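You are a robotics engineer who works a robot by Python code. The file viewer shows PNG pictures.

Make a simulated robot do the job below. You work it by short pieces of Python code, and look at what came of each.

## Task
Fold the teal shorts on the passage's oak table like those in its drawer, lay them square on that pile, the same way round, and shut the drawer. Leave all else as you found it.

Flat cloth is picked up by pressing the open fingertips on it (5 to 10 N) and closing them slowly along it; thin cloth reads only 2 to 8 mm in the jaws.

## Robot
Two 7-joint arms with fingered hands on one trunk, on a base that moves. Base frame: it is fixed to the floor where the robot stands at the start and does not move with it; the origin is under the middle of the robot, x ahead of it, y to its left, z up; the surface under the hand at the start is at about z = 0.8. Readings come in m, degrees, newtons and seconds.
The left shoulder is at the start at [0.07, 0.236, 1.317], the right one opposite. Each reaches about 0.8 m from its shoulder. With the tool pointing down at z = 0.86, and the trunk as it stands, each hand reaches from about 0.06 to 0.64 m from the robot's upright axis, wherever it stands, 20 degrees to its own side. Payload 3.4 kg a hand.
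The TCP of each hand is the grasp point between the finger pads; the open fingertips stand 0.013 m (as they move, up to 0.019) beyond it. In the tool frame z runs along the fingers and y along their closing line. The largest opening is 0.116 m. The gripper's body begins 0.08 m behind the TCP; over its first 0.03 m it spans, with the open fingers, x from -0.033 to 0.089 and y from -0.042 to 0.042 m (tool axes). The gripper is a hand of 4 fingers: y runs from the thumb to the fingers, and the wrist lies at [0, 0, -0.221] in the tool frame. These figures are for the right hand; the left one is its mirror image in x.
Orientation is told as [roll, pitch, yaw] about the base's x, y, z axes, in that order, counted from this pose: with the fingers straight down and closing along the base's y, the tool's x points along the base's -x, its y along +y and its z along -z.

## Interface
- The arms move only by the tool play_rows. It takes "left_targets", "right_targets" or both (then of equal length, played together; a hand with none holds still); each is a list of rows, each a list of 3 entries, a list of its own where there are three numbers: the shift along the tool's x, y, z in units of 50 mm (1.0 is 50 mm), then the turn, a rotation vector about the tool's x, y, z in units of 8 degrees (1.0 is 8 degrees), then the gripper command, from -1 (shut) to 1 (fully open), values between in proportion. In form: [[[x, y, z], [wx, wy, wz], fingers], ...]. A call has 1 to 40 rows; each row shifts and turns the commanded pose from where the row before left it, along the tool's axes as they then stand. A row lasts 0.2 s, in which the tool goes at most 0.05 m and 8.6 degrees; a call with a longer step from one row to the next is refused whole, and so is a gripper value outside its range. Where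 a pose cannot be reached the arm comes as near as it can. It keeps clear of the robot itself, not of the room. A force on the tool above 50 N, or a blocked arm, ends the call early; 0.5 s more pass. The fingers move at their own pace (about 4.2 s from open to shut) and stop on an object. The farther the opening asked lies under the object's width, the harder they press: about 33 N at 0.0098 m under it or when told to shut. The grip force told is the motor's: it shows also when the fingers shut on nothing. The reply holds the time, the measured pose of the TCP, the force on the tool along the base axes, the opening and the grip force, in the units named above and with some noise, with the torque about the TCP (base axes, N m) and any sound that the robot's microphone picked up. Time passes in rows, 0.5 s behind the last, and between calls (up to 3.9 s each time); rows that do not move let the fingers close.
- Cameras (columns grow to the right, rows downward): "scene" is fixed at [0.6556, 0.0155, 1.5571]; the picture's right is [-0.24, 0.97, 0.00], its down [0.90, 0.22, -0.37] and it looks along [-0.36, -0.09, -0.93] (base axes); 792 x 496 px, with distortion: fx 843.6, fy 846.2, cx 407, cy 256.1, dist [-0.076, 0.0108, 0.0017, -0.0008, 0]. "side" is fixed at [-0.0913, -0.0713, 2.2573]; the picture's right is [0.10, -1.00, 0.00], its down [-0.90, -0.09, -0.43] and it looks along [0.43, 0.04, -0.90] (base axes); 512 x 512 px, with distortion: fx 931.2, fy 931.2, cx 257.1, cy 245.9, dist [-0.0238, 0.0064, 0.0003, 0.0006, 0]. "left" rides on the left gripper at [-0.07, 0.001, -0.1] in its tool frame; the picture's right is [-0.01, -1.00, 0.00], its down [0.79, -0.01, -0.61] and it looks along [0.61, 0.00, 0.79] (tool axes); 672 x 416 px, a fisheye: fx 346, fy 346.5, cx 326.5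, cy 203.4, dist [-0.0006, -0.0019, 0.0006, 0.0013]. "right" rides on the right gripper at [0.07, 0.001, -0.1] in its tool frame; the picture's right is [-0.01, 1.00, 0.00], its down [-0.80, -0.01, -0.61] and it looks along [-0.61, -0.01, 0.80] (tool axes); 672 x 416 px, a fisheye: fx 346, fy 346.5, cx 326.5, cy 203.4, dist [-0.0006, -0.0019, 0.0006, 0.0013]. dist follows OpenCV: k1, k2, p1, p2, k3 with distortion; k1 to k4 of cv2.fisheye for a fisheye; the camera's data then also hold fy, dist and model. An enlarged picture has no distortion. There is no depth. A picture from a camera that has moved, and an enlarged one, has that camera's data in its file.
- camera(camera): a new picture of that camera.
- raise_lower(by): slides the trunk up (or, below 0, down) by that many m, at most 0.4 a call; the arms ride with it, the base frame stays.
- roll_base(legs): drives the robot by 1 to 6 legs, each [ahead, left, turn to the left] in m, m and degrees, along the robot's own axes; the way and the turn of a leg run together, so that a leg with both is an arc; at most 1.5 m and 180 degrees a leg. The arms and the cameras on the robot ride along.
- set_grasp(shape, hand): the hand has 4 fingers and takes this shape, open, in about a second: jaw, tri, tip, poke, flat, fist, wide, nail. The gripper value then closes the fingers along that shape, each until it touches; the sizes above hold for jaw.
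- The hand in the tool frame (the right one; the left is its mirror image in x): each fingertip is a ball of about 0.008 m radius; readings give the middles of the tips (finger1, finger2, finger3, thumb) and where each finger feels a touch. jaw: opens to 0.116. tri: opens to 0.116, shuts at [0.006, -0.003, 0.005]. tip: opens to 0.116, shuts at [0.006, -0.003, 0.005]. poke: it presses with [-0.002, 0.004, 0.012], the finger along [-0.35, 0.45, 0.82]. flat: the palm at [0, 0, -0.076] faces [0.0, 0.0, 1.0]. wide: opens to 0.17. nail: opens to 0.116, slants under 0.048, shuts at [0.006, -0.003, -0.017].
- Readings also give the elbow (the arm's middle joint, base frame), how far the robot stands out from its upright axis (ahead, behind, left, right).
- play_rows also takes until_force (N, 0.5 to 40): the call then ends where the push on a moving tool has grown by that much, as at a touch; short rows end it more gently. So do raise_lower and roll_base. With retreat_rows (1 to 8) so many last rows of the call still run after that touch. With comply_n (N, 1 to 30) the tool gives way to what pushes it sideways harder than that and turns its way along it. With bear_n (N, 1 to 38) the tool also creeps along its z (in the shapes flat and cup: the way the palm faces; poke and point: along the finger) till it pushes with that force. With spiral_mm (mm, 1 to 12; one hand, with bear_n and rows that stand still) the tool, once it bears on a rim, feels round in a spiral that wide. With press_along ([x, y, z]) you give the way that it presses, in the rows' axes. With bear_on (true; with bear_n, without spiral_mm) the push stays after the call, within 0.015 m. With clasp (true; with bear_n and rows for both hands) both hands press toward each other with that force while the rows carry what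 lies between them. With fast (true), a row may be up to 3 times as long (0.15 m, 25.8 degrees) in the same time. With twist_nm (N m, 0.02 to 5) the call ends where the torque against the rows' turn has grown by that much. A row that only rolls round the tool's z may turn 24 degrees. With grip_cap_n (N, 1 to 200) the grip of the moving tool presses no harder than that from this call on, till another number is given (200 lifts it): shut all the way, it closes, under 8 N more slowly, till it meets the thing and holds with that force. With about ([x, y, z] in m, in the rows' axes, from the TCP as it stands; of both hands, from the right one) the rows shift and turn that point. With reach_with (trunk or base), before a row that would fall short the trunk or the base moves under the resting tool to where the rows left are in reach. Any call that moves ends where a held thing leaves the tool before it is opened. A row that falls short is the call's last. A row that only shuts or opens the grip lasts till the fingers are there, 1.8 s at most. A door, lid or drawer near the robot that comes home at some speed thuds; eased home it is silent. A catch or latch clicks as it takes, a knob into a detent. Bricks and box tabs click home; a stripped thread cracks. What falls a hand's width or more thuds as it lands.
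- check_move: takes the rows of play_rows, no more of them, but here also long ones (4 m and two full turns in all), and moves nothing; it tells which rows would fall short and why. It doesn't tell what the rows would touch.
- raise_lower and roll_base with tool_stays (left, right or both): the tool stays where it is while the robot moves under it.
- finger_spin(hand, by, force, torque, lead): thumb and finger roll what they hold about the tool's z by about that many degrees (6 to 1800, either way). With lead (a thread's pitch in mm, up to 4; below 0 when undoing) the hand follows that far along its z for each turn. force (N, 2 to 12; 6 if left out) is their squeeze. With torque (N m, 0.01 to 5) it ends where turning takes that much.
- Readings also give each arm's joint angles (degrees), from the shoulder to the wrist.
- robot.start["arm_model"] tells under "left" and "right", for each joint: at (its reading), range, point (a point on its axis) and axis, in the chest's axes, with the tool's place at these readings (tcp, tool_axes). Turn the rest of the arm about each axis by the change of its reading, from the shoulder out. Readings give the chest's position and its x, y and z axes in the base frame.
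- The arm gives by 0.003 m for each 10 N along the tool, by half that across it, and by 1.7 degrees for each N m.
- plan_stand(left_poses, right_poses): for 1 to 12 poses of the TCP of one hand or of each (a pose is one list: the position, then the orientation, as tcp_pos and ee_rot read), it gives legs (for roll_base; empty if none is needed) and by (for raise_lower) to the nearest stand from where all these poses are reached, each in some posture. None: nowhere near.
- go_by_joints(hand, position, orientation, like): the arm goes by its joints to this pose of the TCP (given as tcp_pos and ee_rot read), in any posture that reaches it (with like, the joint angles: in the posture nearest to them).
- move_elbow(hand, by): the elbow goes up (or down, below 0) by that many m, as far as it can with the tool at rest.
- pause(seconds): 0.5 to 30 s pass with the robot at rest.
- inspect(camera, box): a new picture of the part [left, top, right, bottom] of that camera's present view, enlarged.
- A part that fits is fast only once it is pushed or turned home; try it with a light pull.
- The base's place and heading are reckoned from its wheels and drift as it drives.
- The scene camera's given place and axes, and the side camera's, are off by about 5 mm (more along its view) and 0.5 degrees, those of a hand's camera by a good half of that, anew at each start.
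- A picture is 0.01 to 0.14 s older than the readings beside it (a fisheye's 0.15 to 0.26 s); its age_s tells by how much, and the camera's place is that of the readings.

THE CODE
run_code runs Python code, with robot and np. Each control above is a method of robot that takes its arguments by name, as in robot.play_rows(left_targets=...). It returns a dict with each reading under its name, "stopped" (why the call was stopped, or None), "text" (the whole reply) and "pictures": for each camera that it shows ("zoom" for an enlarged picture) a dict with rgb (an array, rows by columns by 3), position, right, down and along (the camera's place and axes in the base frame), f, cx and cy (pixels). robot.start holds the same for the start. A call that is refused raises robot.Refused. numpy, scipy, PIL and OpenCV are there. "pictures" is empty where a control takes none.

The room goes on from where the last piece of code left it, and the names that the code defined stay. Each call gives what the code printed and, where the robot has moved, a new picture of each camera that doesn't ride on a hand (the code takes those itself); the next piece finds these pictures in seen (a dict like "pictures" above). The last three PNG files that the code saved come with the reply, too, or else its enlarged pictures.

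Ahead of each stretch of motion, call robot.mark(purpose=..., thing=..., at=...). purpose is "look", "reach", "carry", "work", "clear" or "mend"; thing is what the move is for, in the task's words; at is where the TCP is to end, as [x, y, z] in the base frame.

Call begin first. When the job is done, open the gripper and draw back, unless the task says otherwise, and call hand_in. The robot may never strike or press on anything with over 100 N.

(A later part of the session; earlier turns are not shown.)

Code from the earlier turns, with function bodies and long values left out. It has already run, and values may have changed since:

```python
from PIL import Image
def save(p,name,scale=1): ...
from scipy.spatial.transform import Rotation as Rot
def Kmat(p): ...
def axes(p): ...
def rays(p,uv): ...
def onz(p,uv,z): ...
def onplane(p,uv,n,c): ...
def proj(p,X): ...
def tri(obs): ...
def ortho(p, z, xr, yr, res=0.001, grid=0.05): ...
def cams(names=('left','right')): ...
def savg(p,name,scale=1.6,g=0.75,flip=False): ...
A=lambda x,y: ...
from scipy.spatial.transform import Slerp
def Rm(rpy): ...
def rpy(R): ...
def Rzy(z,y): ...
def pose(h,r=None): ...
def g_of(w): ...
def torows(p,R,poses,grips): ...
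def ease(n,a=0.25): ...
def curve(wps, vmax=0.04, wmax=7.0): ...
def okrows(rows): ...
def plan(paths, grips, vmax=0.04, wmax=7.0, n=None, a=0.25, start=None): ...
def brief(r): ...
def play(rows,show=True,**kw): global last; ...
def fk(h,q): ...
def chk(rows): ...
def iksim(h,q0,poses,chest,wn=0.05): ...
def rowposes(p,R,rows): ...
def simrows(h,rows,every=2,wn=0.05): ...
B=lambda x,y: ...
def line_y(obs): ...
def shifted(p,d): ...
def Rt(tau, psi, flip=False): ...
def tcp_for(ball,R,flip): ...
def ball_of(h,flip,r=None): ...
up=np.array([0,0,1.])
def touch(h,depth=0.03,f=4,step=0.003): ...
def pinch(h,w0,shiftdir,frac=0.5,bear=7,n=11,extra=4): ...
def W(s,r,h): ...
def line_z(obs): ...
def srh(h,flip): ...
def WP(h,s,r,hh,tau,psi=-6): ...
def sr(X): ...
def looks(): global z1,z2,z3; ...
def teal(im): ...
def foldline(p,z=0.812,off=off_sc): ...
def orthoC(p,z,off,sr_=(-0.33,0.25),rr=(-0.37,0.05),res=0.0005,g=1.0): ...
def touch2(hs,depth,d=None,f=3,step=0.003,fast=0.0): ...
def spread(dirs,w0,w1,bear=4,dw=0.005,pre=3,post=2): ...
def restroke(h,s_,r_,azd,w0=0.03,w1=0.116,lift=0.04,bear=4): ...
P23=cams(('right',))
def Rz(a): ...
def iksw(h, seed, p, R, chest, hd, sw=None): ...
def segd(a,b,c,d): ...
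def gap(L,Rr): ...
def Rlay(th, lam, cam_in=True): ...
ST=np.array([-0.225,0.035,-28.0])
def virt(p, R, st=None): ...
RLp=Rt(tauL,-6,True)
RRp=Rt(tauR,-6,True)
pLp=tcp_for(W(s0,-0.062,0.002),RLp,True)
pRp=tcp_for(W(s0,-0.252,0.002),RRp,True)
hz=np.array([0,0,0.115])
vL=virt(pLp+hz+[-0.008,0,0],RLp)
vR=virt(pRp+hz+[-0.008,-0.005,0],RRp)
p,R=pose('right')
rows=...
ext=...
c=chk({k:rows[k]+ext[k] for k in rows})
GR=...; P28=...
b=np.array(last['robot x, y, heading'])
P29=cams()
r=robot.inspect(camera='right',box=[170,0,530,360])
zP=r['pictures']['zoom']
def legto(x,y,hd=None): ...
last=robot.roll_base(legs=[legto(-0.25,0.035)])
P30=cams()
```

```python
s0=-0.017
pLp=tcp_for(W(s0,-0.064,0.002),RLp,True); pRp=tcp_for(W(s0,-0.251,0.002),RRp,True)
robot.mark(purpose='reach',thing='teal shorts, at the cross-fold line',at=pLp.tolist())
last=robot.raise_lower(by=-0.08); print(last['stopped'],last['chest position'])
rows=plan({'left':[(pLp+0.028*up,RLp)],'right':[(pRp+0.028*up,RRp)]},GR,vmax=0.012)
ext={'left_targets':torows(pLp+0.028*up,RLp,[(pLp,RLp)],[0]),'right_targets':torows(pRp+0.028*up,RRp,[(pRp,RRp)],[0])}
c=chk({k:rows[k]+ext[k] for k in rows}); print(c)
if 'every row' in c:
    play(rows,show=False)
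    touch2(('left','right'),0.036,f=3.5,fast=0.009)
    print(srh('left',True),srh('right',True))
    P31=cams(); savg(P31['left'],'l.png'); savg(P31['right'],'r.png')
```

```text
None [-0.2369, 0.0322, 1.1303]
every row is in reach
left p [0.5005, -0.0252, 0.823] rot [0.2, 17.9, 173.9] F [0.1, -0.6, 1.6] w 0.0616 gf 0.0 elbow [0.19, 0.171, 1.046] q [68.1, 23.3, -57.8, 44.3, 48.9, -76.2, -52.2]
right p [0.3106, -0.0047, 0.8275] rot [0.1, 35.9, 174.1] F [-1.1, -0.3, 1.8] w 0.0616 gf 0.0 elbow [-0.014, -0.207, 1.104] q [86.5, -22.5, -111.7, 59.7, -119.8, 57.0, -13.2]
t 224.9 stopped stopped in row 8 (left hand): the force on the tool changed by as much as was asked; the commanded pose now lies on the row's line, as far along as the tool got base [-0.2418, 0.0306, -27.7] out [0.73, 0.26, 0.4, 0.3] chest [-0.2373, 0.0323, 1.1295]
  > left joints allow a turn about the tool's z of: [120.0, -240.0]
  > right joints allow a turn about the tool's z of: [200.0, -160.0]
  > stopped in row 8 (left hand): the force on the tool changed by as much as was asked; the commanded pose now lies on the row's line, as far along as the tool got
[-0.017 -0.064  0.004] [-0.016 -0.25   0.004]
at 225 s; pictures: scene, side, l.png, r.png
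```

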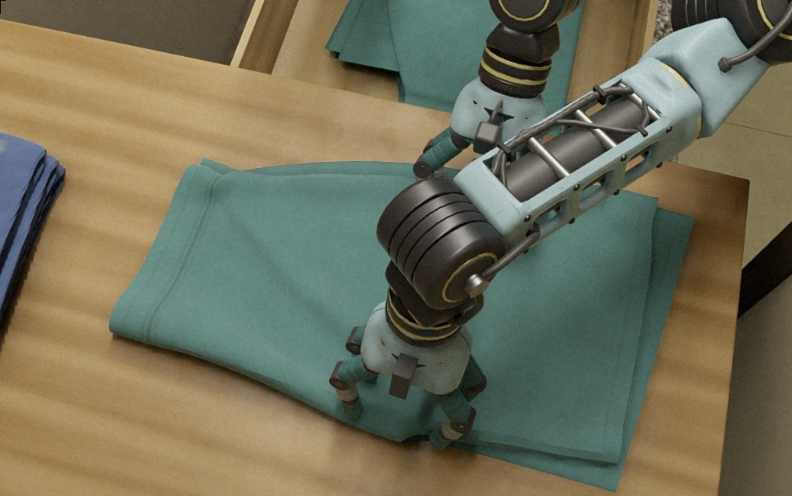

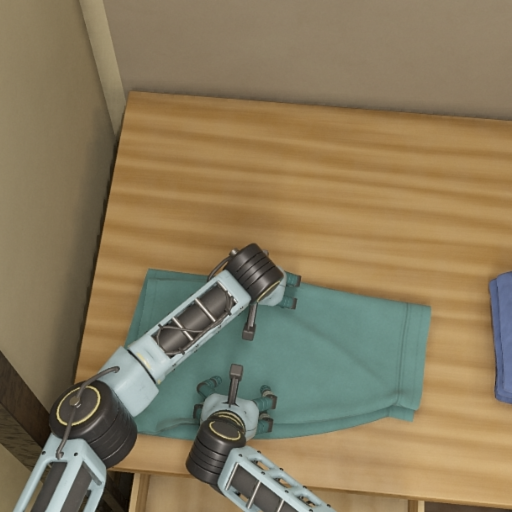

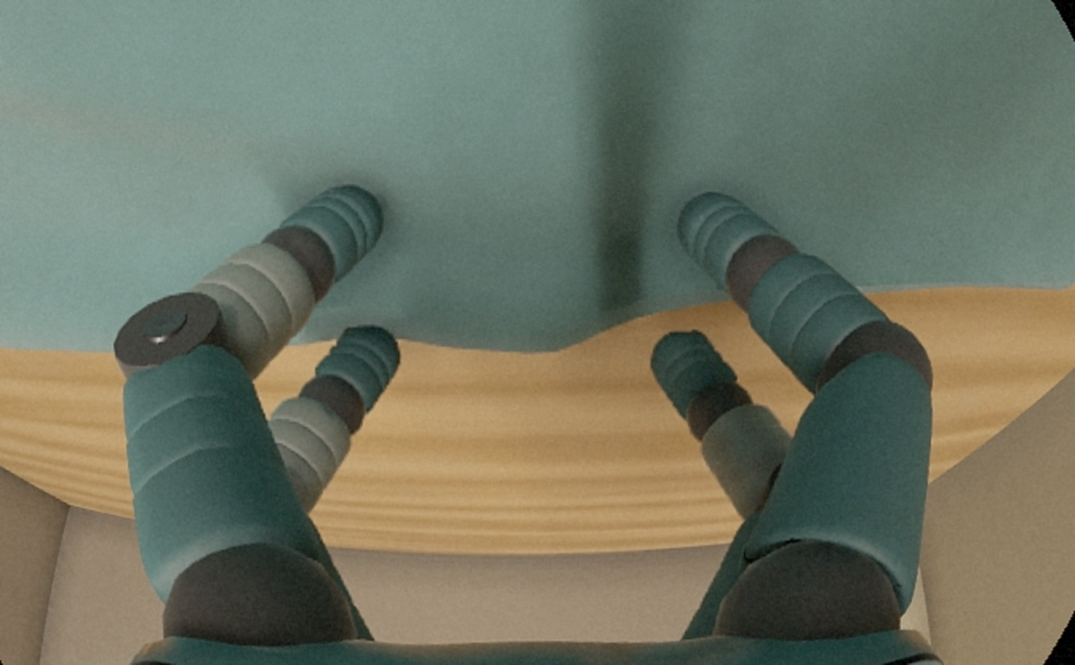

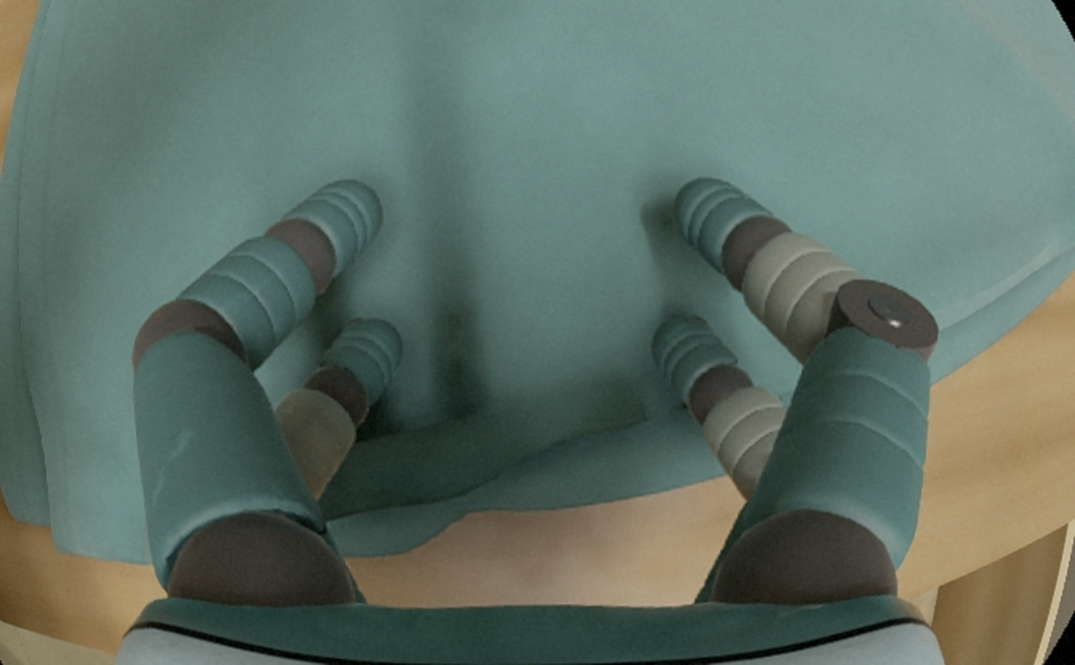

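```python
robot.mark(purpose='work',thing='teal shorts, at the cross-fold line',at=last['left_tcp_pos'])
n=14; gs=[g_of(0.062)]*4+[g_of(0.062*(1-(i+1)/n)) for i in range(n)]+[-1]*4
rr=[[[0,0,0],[0,0,0],g_] for g_ in gs]
t_=np.radians(27); print(pose('left')[1].T@-up,pose('right')[1].T@-up)
play({'left_targets':rr,'right_targets':rr},bear_n=8,press_along=[-float(np.sin(t_)),0,float(np.cos(t_))]); GR={'left':-1,'right':-1}
print(last['left_fingertips'],last['right_fingertips'],srh('left',True),srh('right',True))
P32=cams(); savg(P32['left'],'l.png'); savg(P32['right'],'r.png')
r=robot.inspect(camera='side',box=[150,330,330,470]); savg(r['pictures']['zoom'],'z.png',1.8,0.9)
```

```text
[-0.3074 -0.0033  0.9516] [-0.5864 -0.0014  0.81  ]
left p [0.4983, -0.0249, 0.821] rot [0.2, 17.9, 173.8] F [1.6, -1.6, 7.2] w 0.0136 gf 33.1 elbow [0.189, 0.171, 1.045] q [67.6, 23.4, -57.6, 44.6, 48.8, -76.0, -52.2]
right p [0.3104, -0.0049, 0.8254] rot [0.0, 36.0, 174.1] F [-1.6, 0.8, 8.8] w 0.0116 gf 33.3 elbow [-0.015, -0.206, 1.102] q [86.0, -22.6, -111.9, 59.0, -119.9, 56.6, -13.5]
t 232.3 stopped None base [-0.2418, 0.0307, -27.7] out [0.72, 0.26, 0.4, 0.3] chest [-0.239, 0.0324, 1.1296]
  > left_mean force: [0.75, -0.93, 7.23]
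  > right_mean force: [-1.14, 0.02, 7.21]
  > left joints allow a turn about the tool's z of: [120.0, -240.0]
  > right joints allow a turn about the tool's z of: [190.0, -160.0]
[[-0.0194, 0.0079, 0.0022], [0.0188, 0.0077, 0.0019], [0.019, -0.0076, 0.0021], [-0.0182, -0.0102, 0.0023]] [[0.0192, 0.0069, 0.0024], [-0.0189, 0.01, 0.0019], [-0.0188, -0.0095, 0.0013], [0.0189, -0.0096, 0.0027]] [-0.017 -0.066  0.002] [-0.016 -0.251  0.002]
at 232 s; pictures: scene, side, l.png, r.png, z.png
```

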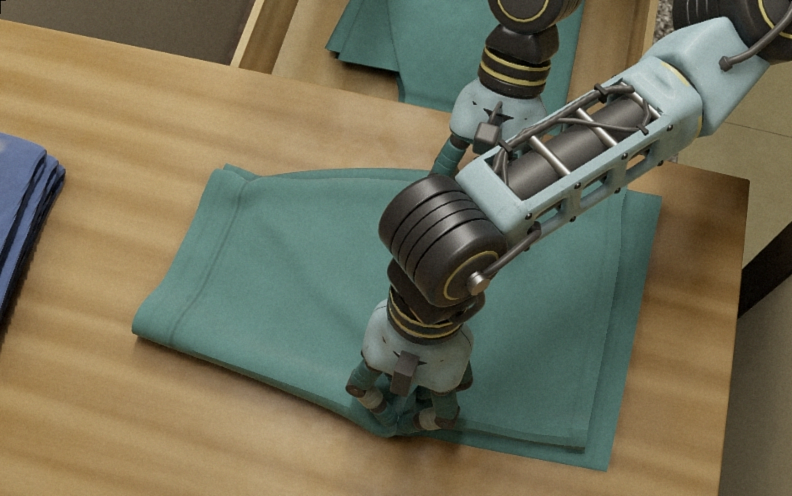

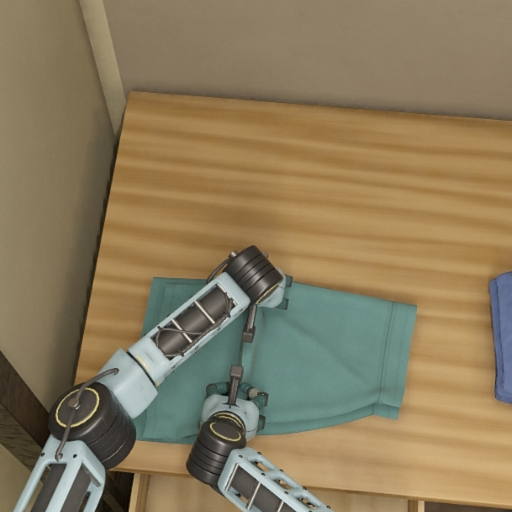

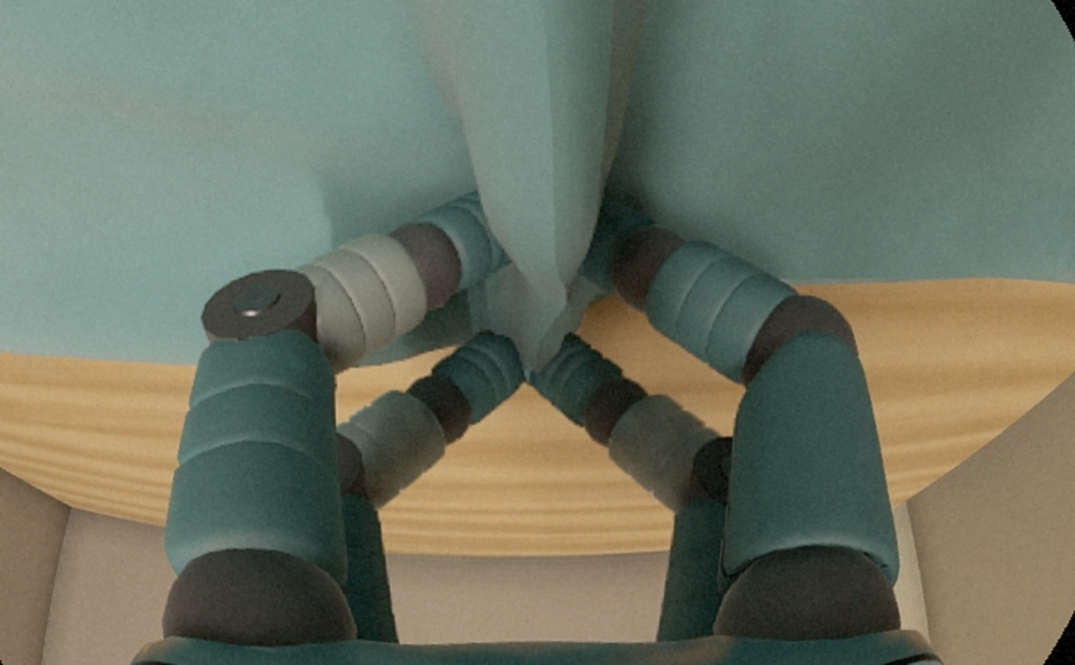

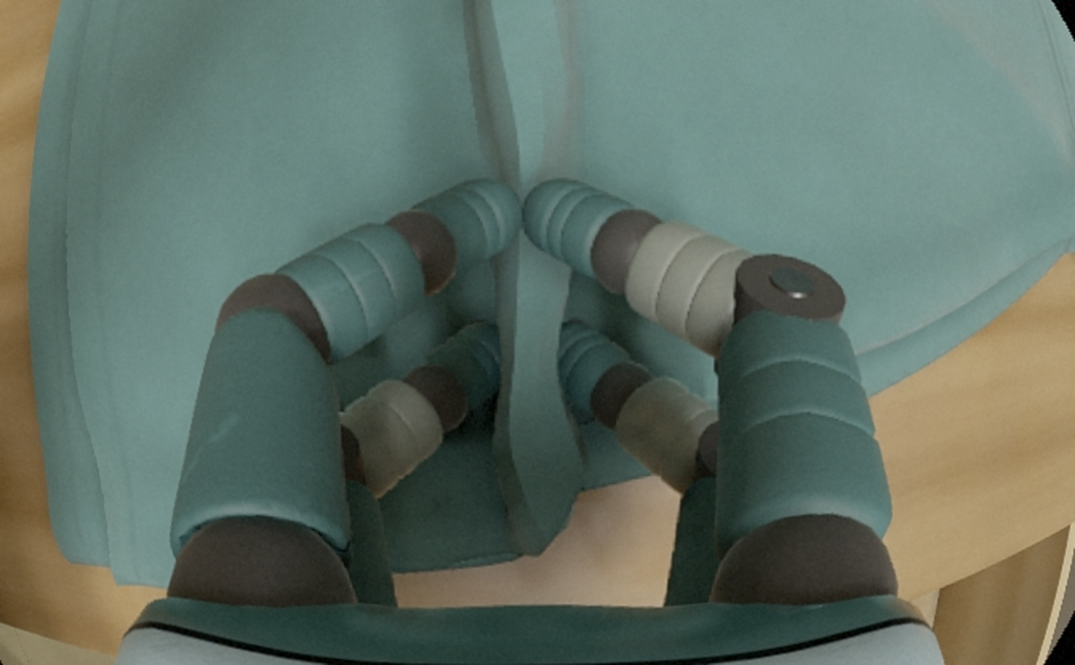

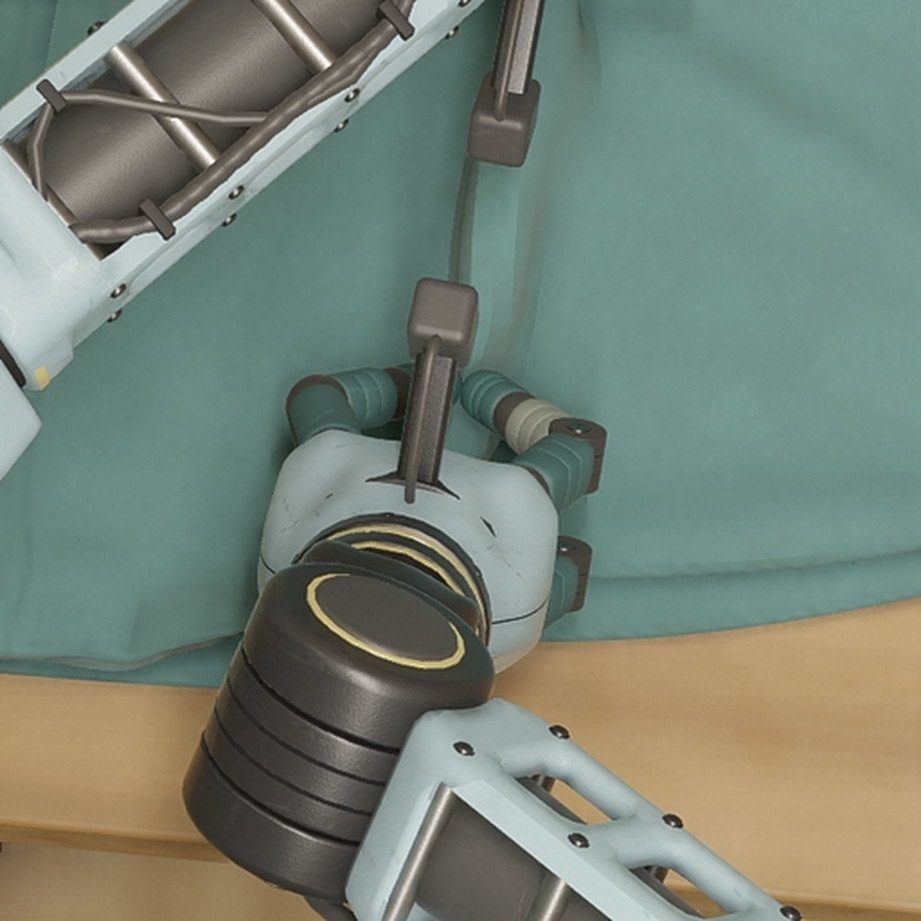

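```python
robot.mark(purpose='work',thing='teal shorts, second fold',at=(pose('left')[0]+[0,0,0.30]).tolist())
last=robot.raise_lower(by=0.12); brief(last)
P33=cams(); savg(P33['left'],'l.png'); savg(P33['right'],'r.png')
r=robot.inspect(camera='side',box=[130,250,400,480]); savg(r['pictures']['zoom'],'z.png',2,0.9)
```

```text
left p [0.5003, -0.0247, 0.9365] rot [0.1, 17.8, 173.8] F [0.1, -1.1, -1.3] w 0.0136 gf 33.2 elbow [0.189, 0.172, 1.163] q [67.4, 23.6, -57.8, 44.9, 48.7, -75.8, -51.9]
right p [0.3122, -0.0052, 0.9414] rot [0.2, 36.0, 174.2] F [-0.7, 0.2, -1.5] w 0.0114 gf 32.6 elbow [-0.015, -0.206, 1.221] q [85.8, -22.6, -112.1, 59.2, -120.3, 56.6, -13.0]
t 234.3 stopped None base [-0.2418, 0.0306, -27.7] out [0.72, 0.26, 0.4, 0.3] chest [-0.2356, 0.0321, 1.2492]
at 234 s; pictures: scene, side, l.png, r.png, z.png
```

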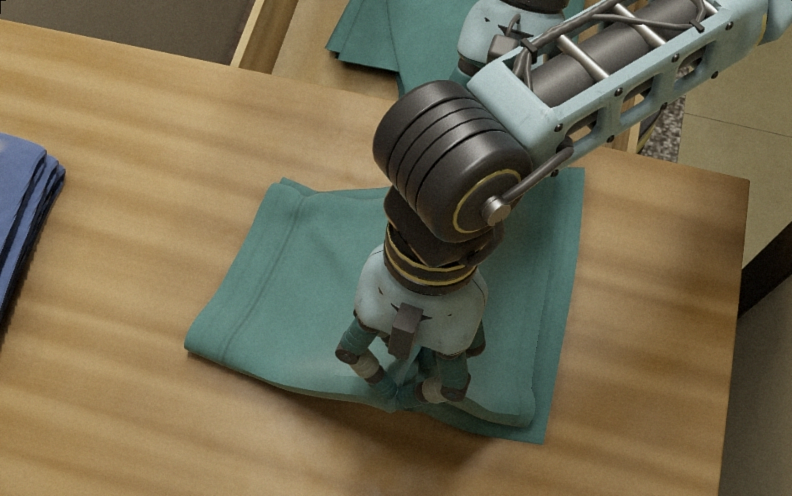

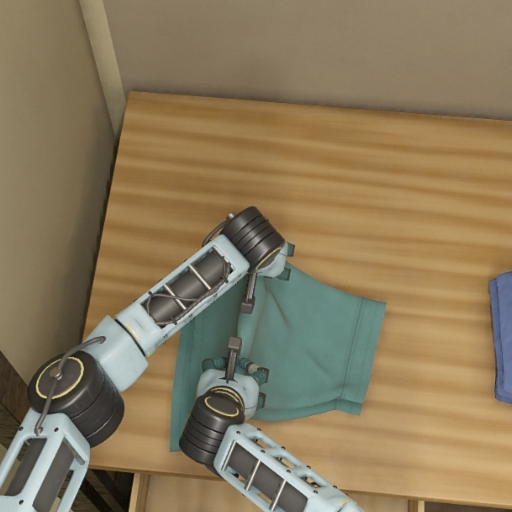

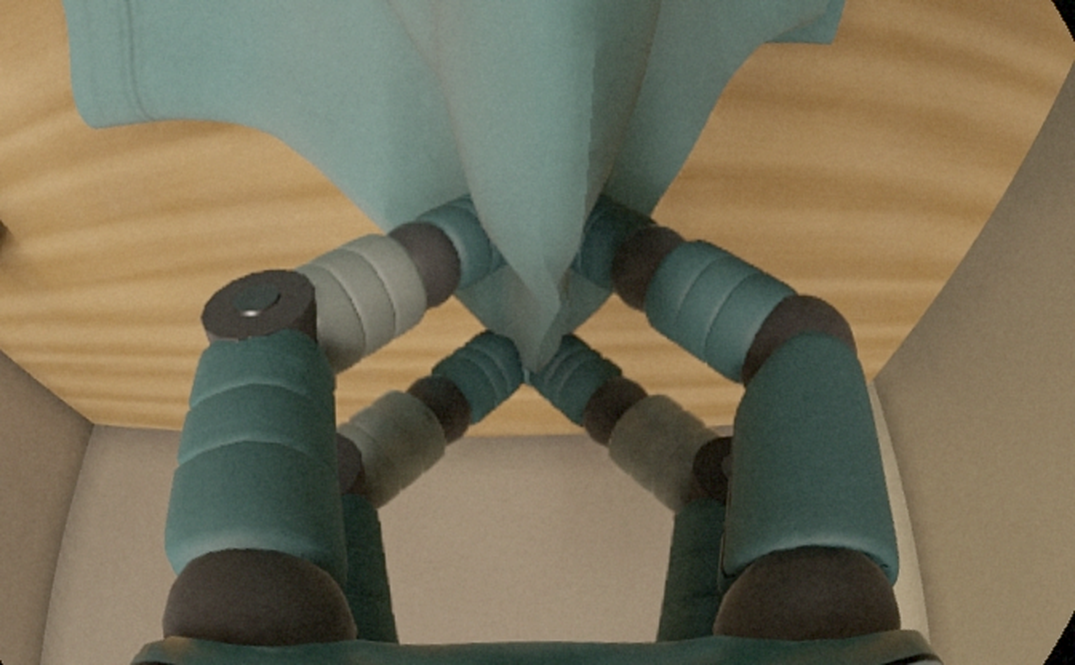

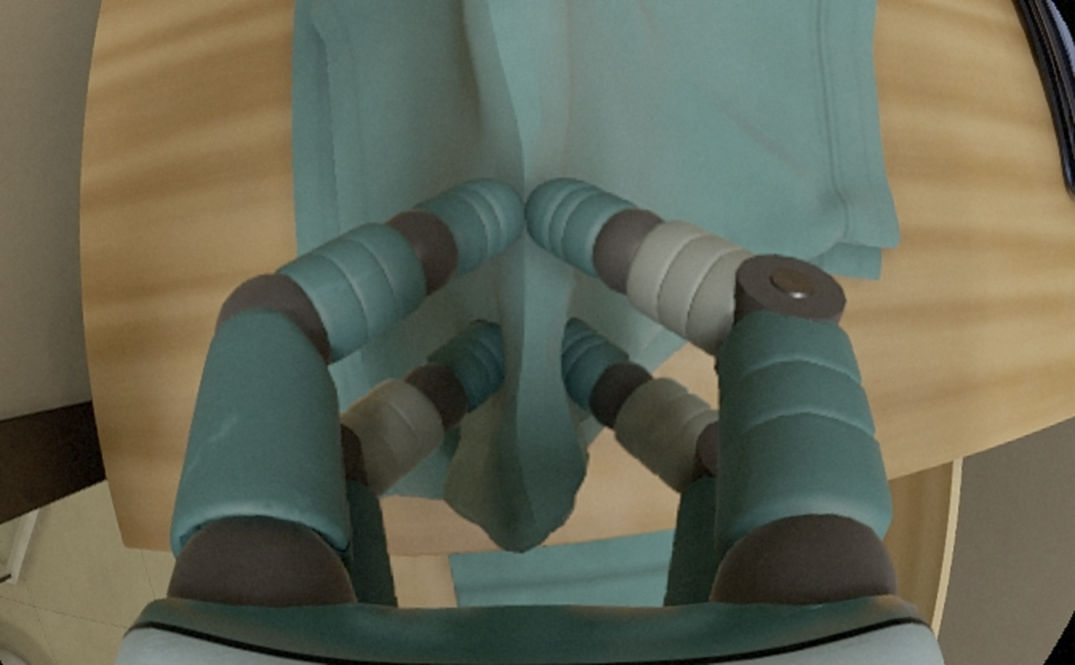

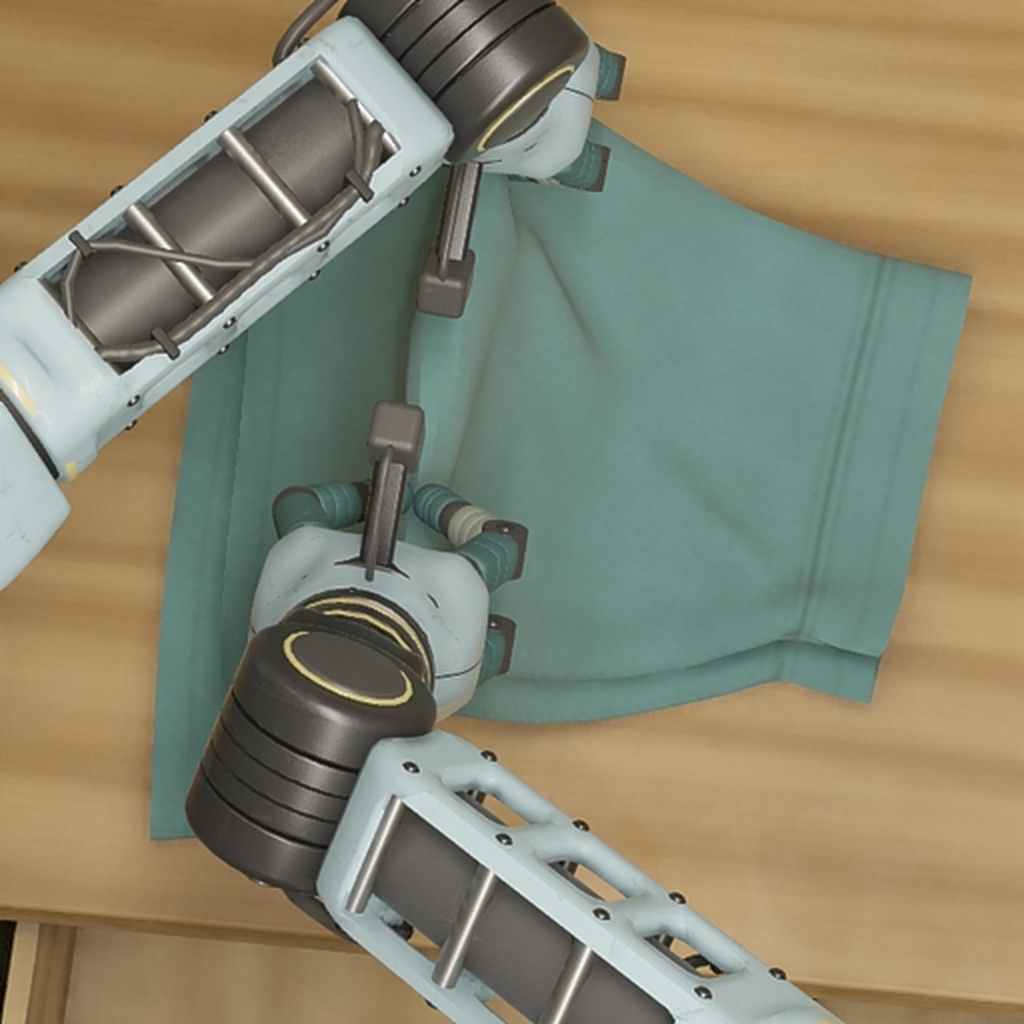

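```python
last=robot.raise_lower(by=0.18); brief(last)
P34=cams(); savg(P34['left'],'l.png'); savg(P34['right'],'r.png')
bl,br=ball_of('left',True),ball_of('right',True); span=np.linalg.norm(bl-br); print(bl,br,span)
LS=np.array([-0.46,-0.05,2.0])
def layposes(x,z,th,yl=0.029,lamL=16,lamR=27,yaw=-0.9,span_=None):
    sp=span if span_ is None else span_; M=Rz(yaw); RL_=M@Rlay(th,lamL); RR_=M@Rlay(th,lamR)
    b1=np.array([x,yl,z]); b2=b1+M@np.array([0,-sp,0])
    return (tcp_for(b1,RL_,True),RL_),(tcp_for(b2,RR_,True),RR_)
Lt,Rt_=layposes(0.135,bl[2],0); vL=virt(*Lt,st=LS); vR=virt(*Rt_,st=LS)
def pairpath(L1,R1,n):
    # both pinches as one rigid bar: the middle goes straight, the bar turns about the upright
    bl,br=ball_of('left',True),ball_of('right',True); Rl0,Rr0=pose('left')[1],pose('right')[1]
    off=np.array([-0.019,0,0.005]); bl1=L1[0]+L1[1]@off; br1=R1[0]+R1[1]@off
    d0,d1=bl-br,bl1-br1; da=np.degrees(np.arctan2(d1[1],d1[0])-np.arctan2(d0[1],d0[0])); da=(da+180)%360-180
    sl=Slerp([0,1],Rot.from_matrix([Rl0,Rz(-da)@L1[1]])); sr_=Slerp([0,1],Rot.from_matrix([Rr0,Rz(-da)@R1[1]]))
    Ls,Rs=[],[]
    for u in ease(n,0.3):
        m=(bl+br)/2*(1-u)+(bl1+br1)/2*u; M=Rz(da*u); d=M@(d0*(1-u)+Rz(-da)@d1*u); a_,b_=M@sl(min(u,1)).as_matrix(),M@sr_(min(u,1)).as_matrix()
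        Ls.append((tcp_for(m+d/2,a_,True),a_)); Rs.append((tcp_for(m-d/2,b_,True),b_))
    return {'left_targets':torows(*pose('left'),Ls,[-1]*n),'right_targets':torows(*pose('right'),Rs,[-1]*n)}
rows=pairpath(vL,vR,22); print(vL[0],vR[0],okrows(rows['left_targets']),okrows(rows['right_targets']),chk(rows))
o=simrows('left',rows['left_targets'],4); o=simrows('right',rows['right_targets'],4)
```

```text
left p [0.4997, -0.0244, 1.1162] rot [0.1, 17.8, 173.8] F [-0.5, -1.4, -1.1] w 0.0136 gf 33.6 elbow [0.189, 0.173, 1.342] q [66.9, 23.7, -57.4, 45.4, 48.3, -75.9, -51.7]
right p [0.312, -0.005, 1.1213] rot [0.2, 36.0, 174.2] F [-0.5, 0.1, -1.3] w 0.0114 gf 33.3 elbow [-0.015, -0.206, 1.4] q [85.5, -22.6, -112.1, 59.2, -120.6, 56.7, -12.9]
t 237.0 stopped None base [-0.2418, 0.0306, -27.7] out [0.72, 0.26, 0.4, 0.3] chest [-0.2354, 0.0322, 1.43]
[ 0.4832 -0.0226  1.1056] [ 0.2996 -0.0038  1.1061] 0.18457105441967406
[ 0.3228 -0.181   1.1157] [ 0.2277 -0.3418  1.1187] True True every row is in reach
0 [ 83.   1. -84.  34.  69. -91. -68.] 0.4972 [0.103 0.247 1.398]
4 [  90.  -19. -118.   48.  118.  -62.  -37.] 0.5405 [0.082 0.157 1.419]
8 [ -66.  -23. -147.    2. -164. -115.  172.] 1.3693 [-0.403  0.148  1.352]
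12 [ -66.  -23. -147.    2. -164. -115.  172.] 1.3331 [-0.403  0.148  1.352]
16 [ -66.  -23. -147.    2. -164. -115.  172.] 1.2949 [-0.403  0.148  1.352]
20 [ -66.  -23. -147.    2. -164. -115.  172.] 1.2715 [-0.403  0.148  1.352]
21 [ -66.  -23. -147.    2. -164. -115.  172.] 1.2693 [-0.403  0.148  1.352]
0 [  96.   16. -120.   97. -127.   63.   13.] 0.0 [ 0.101 -0.253  1.447]
4 [  94.   32. -117.  108. -134.   60.    1.] 0.0 [ 0.076 -0.328  1.433]
8 [  89.   57. -112.  118. -131.   49.  -31.] 0.0 [ 0.003 -0.418  1.417]
12 [  83.   74. -105.  116. -108.   42.  -77.] 0.0 [-0.069 -0.459  1.411]
16 [  76.   82.  -95.  106.  -82.   47. -122.] 0.0 [-0.105 -0.47   1.412]
20 [  70.   83.  -88.   97.  -72.   54. -144.] 0.0 [-0.11  -0.471  1.41 ]
21 [  69.   83.  -87.   96.  -72.   55. -146.] 0.0 [-0.11  -0.471  1.409]
at 238 s; pictures: scene, side, l.png, r.png
```

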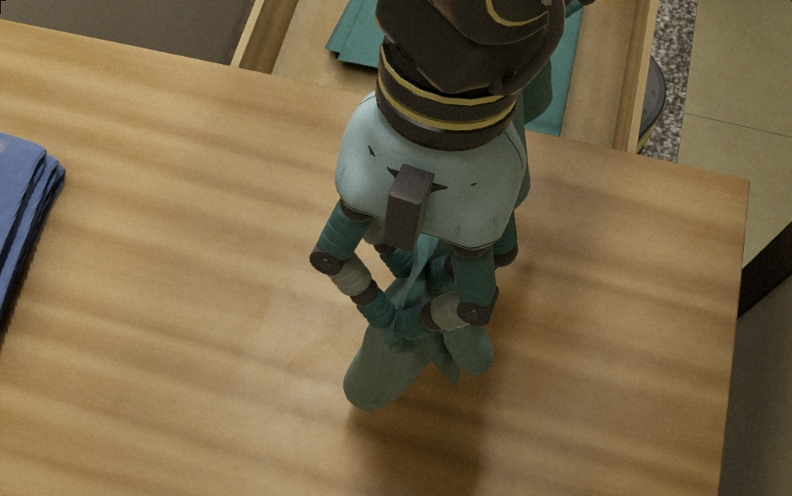

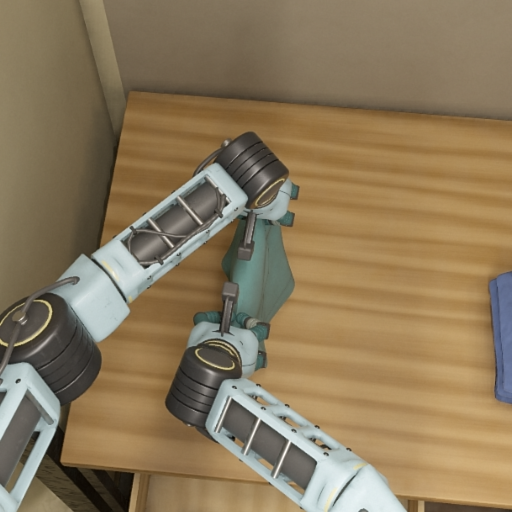

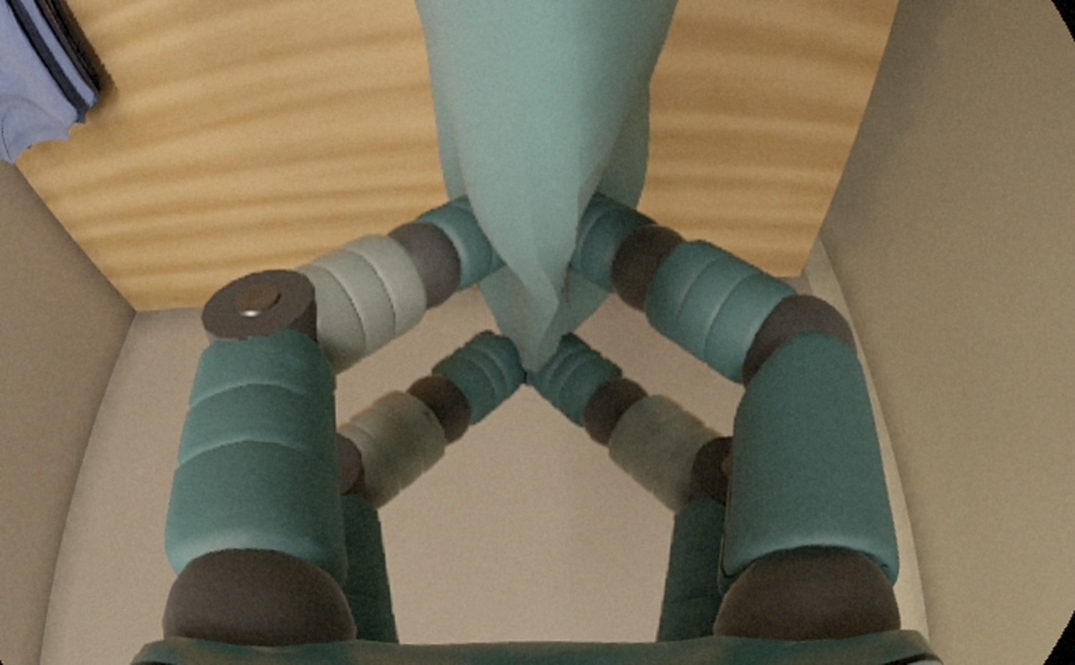

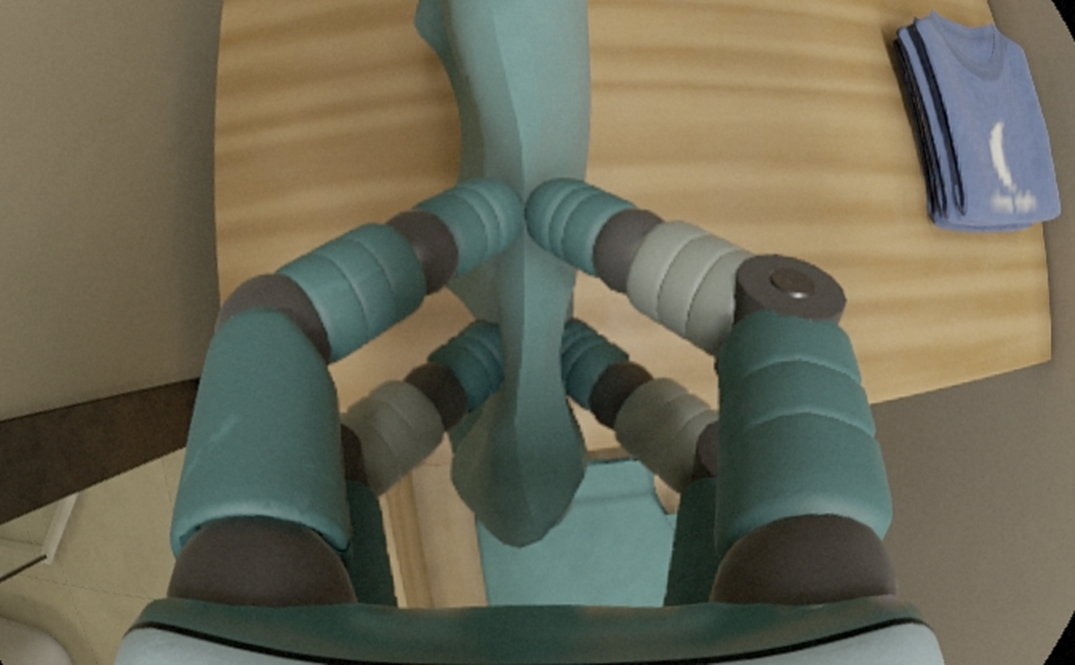

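```python
import inspect as _i
P=cams(('scene','side','left','right'))
savg(P['scene'],'a.png',1.6); savg(P['side'],'b.png',1.6)
im=np.hstack([P['left']['rgb'],P['right']['rgb']]); Image.fromarray(np.clip((im/255.)**0.75*255,0,255).astype(np.uint8)).save('c.png')
print(chk(rows))
print(len(rows['left_targets']))
print(LS, vL, vR)
print(legto(-0.46,-0.05,2))
```

```text
every row is in reach
22
[-0.46 -0.05  2.  ] (array([ 0.3228, -0.181 ,  1.1157]), array([[ 0.4893,  0.8607,  0.1403],
       [ 0.8274, -0.509 ,  0.2373],
       [ 0.2756, -0.    , -0.9613]])) (array([ 0.2277, -0.3418,  1.1187]), array([[ 0.4536,  0.8607,  0.2311],
       [ 0.7669, -0.509 ,  0.3908],
       [ 0.454 , -0.    , -0.891 ]]))
[-0.19700820529731616, -0.1285432954366213, 29.7]
at 241 s; pictures: scene, side, a.png, b.png, c.png
```

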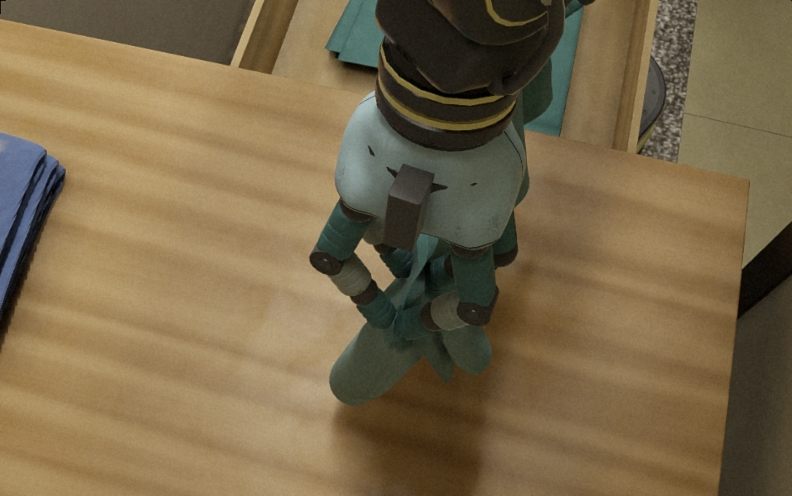

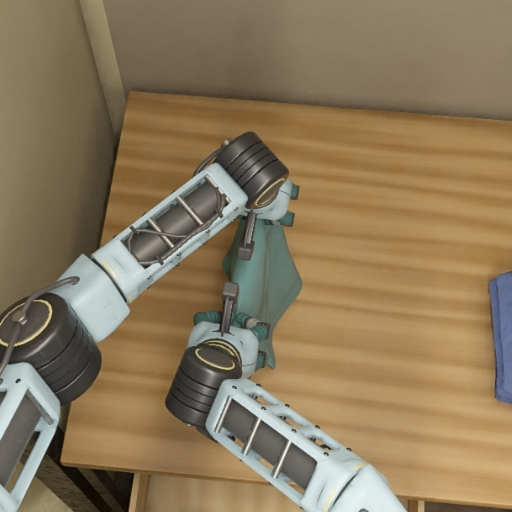

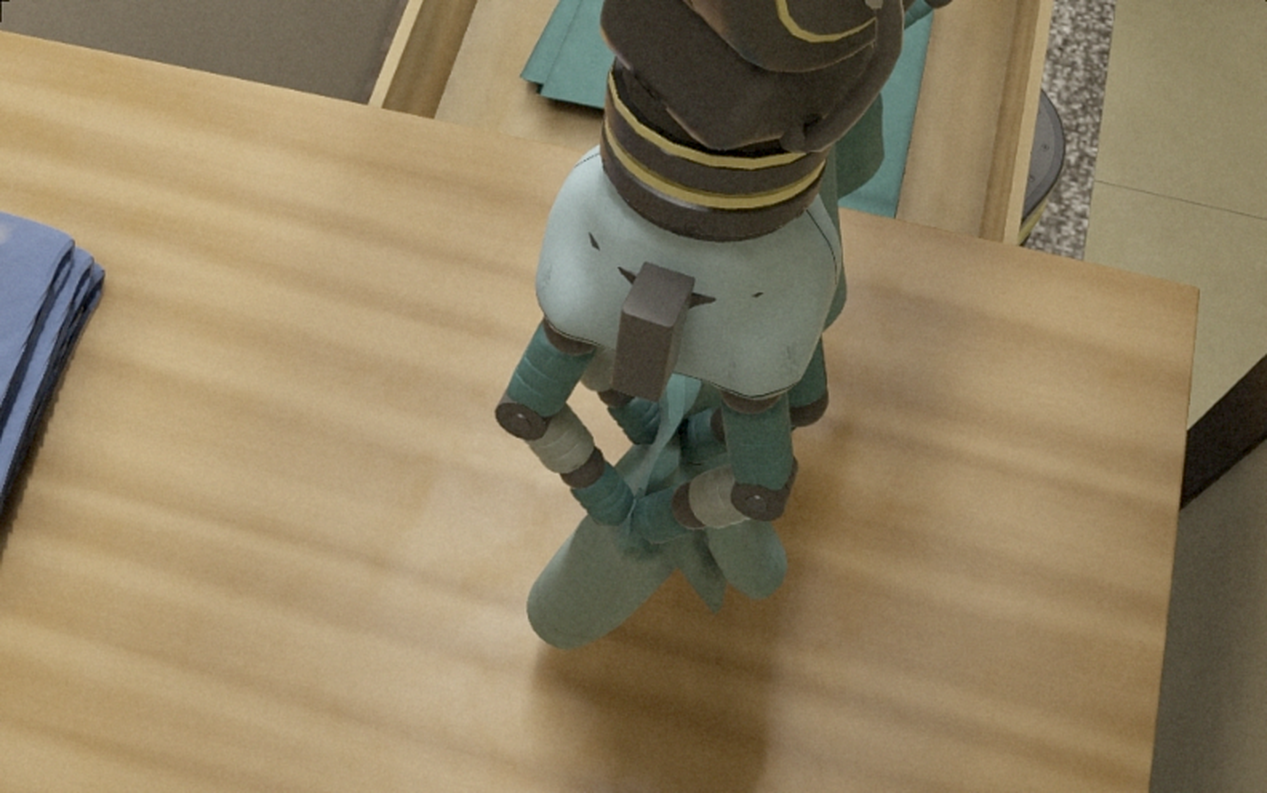

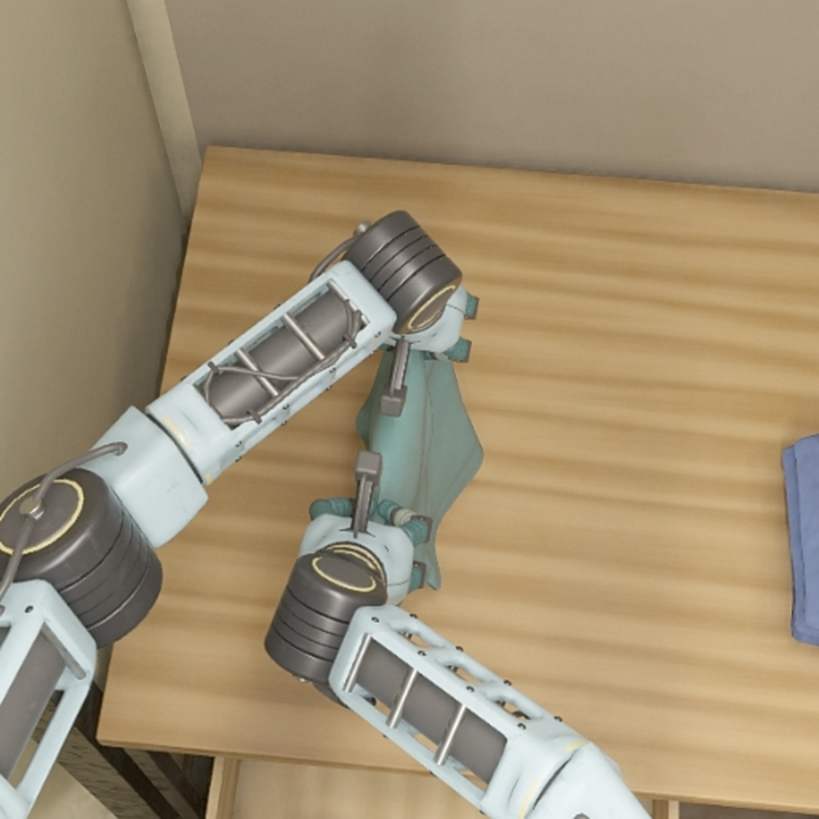

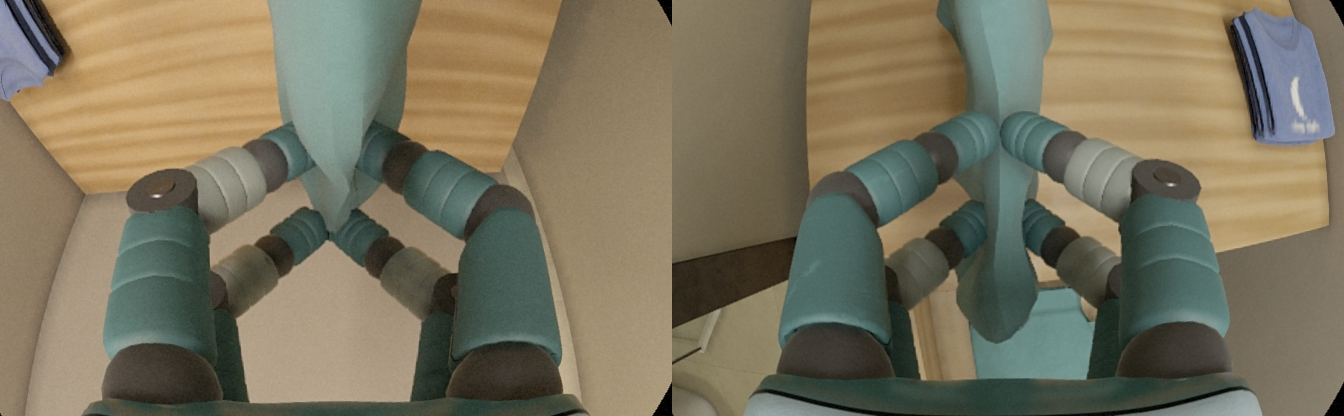

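```python
robot.mark(purpose='carry',thing='teal shorts',at=[0.135,0.0,1.116])
play(rows)
print(last['left_elbow'],last['right_elbow'],last['right_joint angles'],last['left_joint angles'])
```

```text
left p [0.3242, -0.1864, 1.1152] rot [0.0, 16.3, -120.6] F [0.6, 0.5, -1.6] w 0.0132 gf 33.5 elbow [0.099, -0.003, 1.384] q [76.0, -18.7, -56.2, 10.4, 35.3, -90.0, 25.4]
right p [0.226, -0.3429, 1.1185] rot [0.0, 27.2, -120.8] F [-1.1, 1.3, -0.2] w 0.0114 gf 33.4 elbow [-0.125, -0.428, 1.394] q [83.0, 31.4, -99.5, 64.5, -65.2, 60.7, -152.6]
t 246.5 stopped None base [-0.2418, 0.0306, -27.7] out [0.66, 0.26, 0.3, 0.42] chest [-0.2363, 0.0285, 1.4287]
  > left joints allow a turn about the tool's z of: [200.0, -140.0]
  > right joints allow a turn about the tool's z of: [340.0, -20.0]
[0.099, -0.003, 1.384] [-0.125, -0.428, 1.394] [83.0, 31.4, -99.5, 64.5, -65.2, 60.7, -152.6] [76.0, -18.7, -56.2, 10.4, 35.3, -90.0, 25.4]
at 247 s; pictures: scene, side
```

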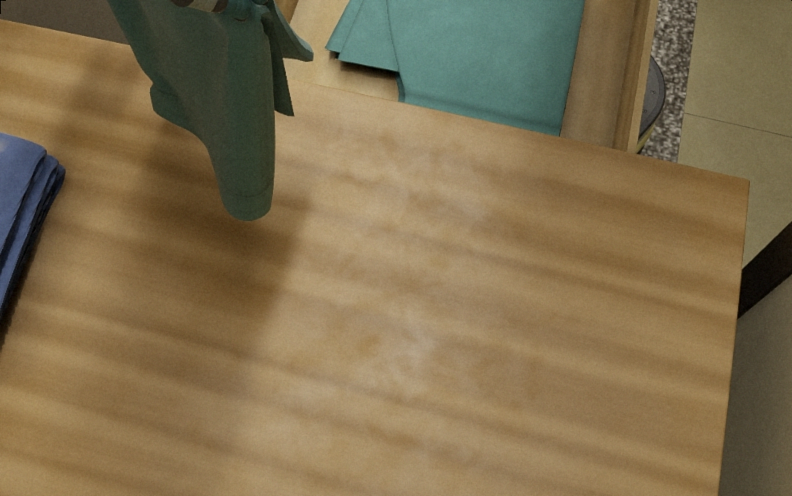

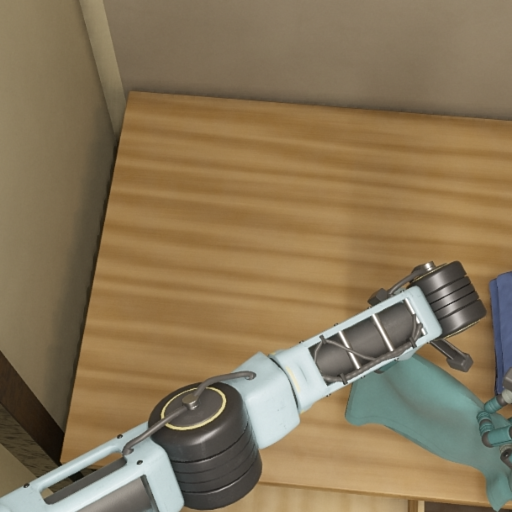

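```python
last=robot.roll_base(legs=[legto(-0.46,-0.05,2)]); brief(last)
print(ball_of('left',True),ball_of('right',True))
P=cams(('scene','side','left','right'))
savg(P['scene'],'a.png',1.6); savg(P['side'],'b.png',1.6)
im=np.hstack([P['left']['rgb'],P['right']['rgb']]); Image.fromarray(np.clip((im/255.)**0.75*255,0,255).astype(np.uint8)).save('c.png')
```

```text
left p [0.1319, 0.0546, 1.1152] rot [0.0, 16.2, -89.4] F [0.4, -0.1, -1.0] w 0.0132 gf 32.9 elbow [-0.156, 0.097, 1.383] q [75.9, -18.4, -56.1, 11.0, 35.3, -90.3, 25.8]
right p [0.127, -0.1293, 1.1182] rot [0.0, 27.1, -90.0] F [-1.3, 0.0, -0.3] w 0.0114 gf 33.0 elbow [-0.132, -0.383, 1.394] q [83.0, 31.3, -99.5, 64.6, -65.3, 60.6, -152.5]
t 249.3 stopped None base [-0.4665, -0.0453, 3.2] out [0.66, 0.26, 0.3, 0.42] chest [-0.4597, -0.0477, 1.4287]
[0.1321 0.0378 1.1051] [ 0.127  -0.1439  1.1051]
at 250 s; pictures: scene, side, a.png, b.png, c.png
```

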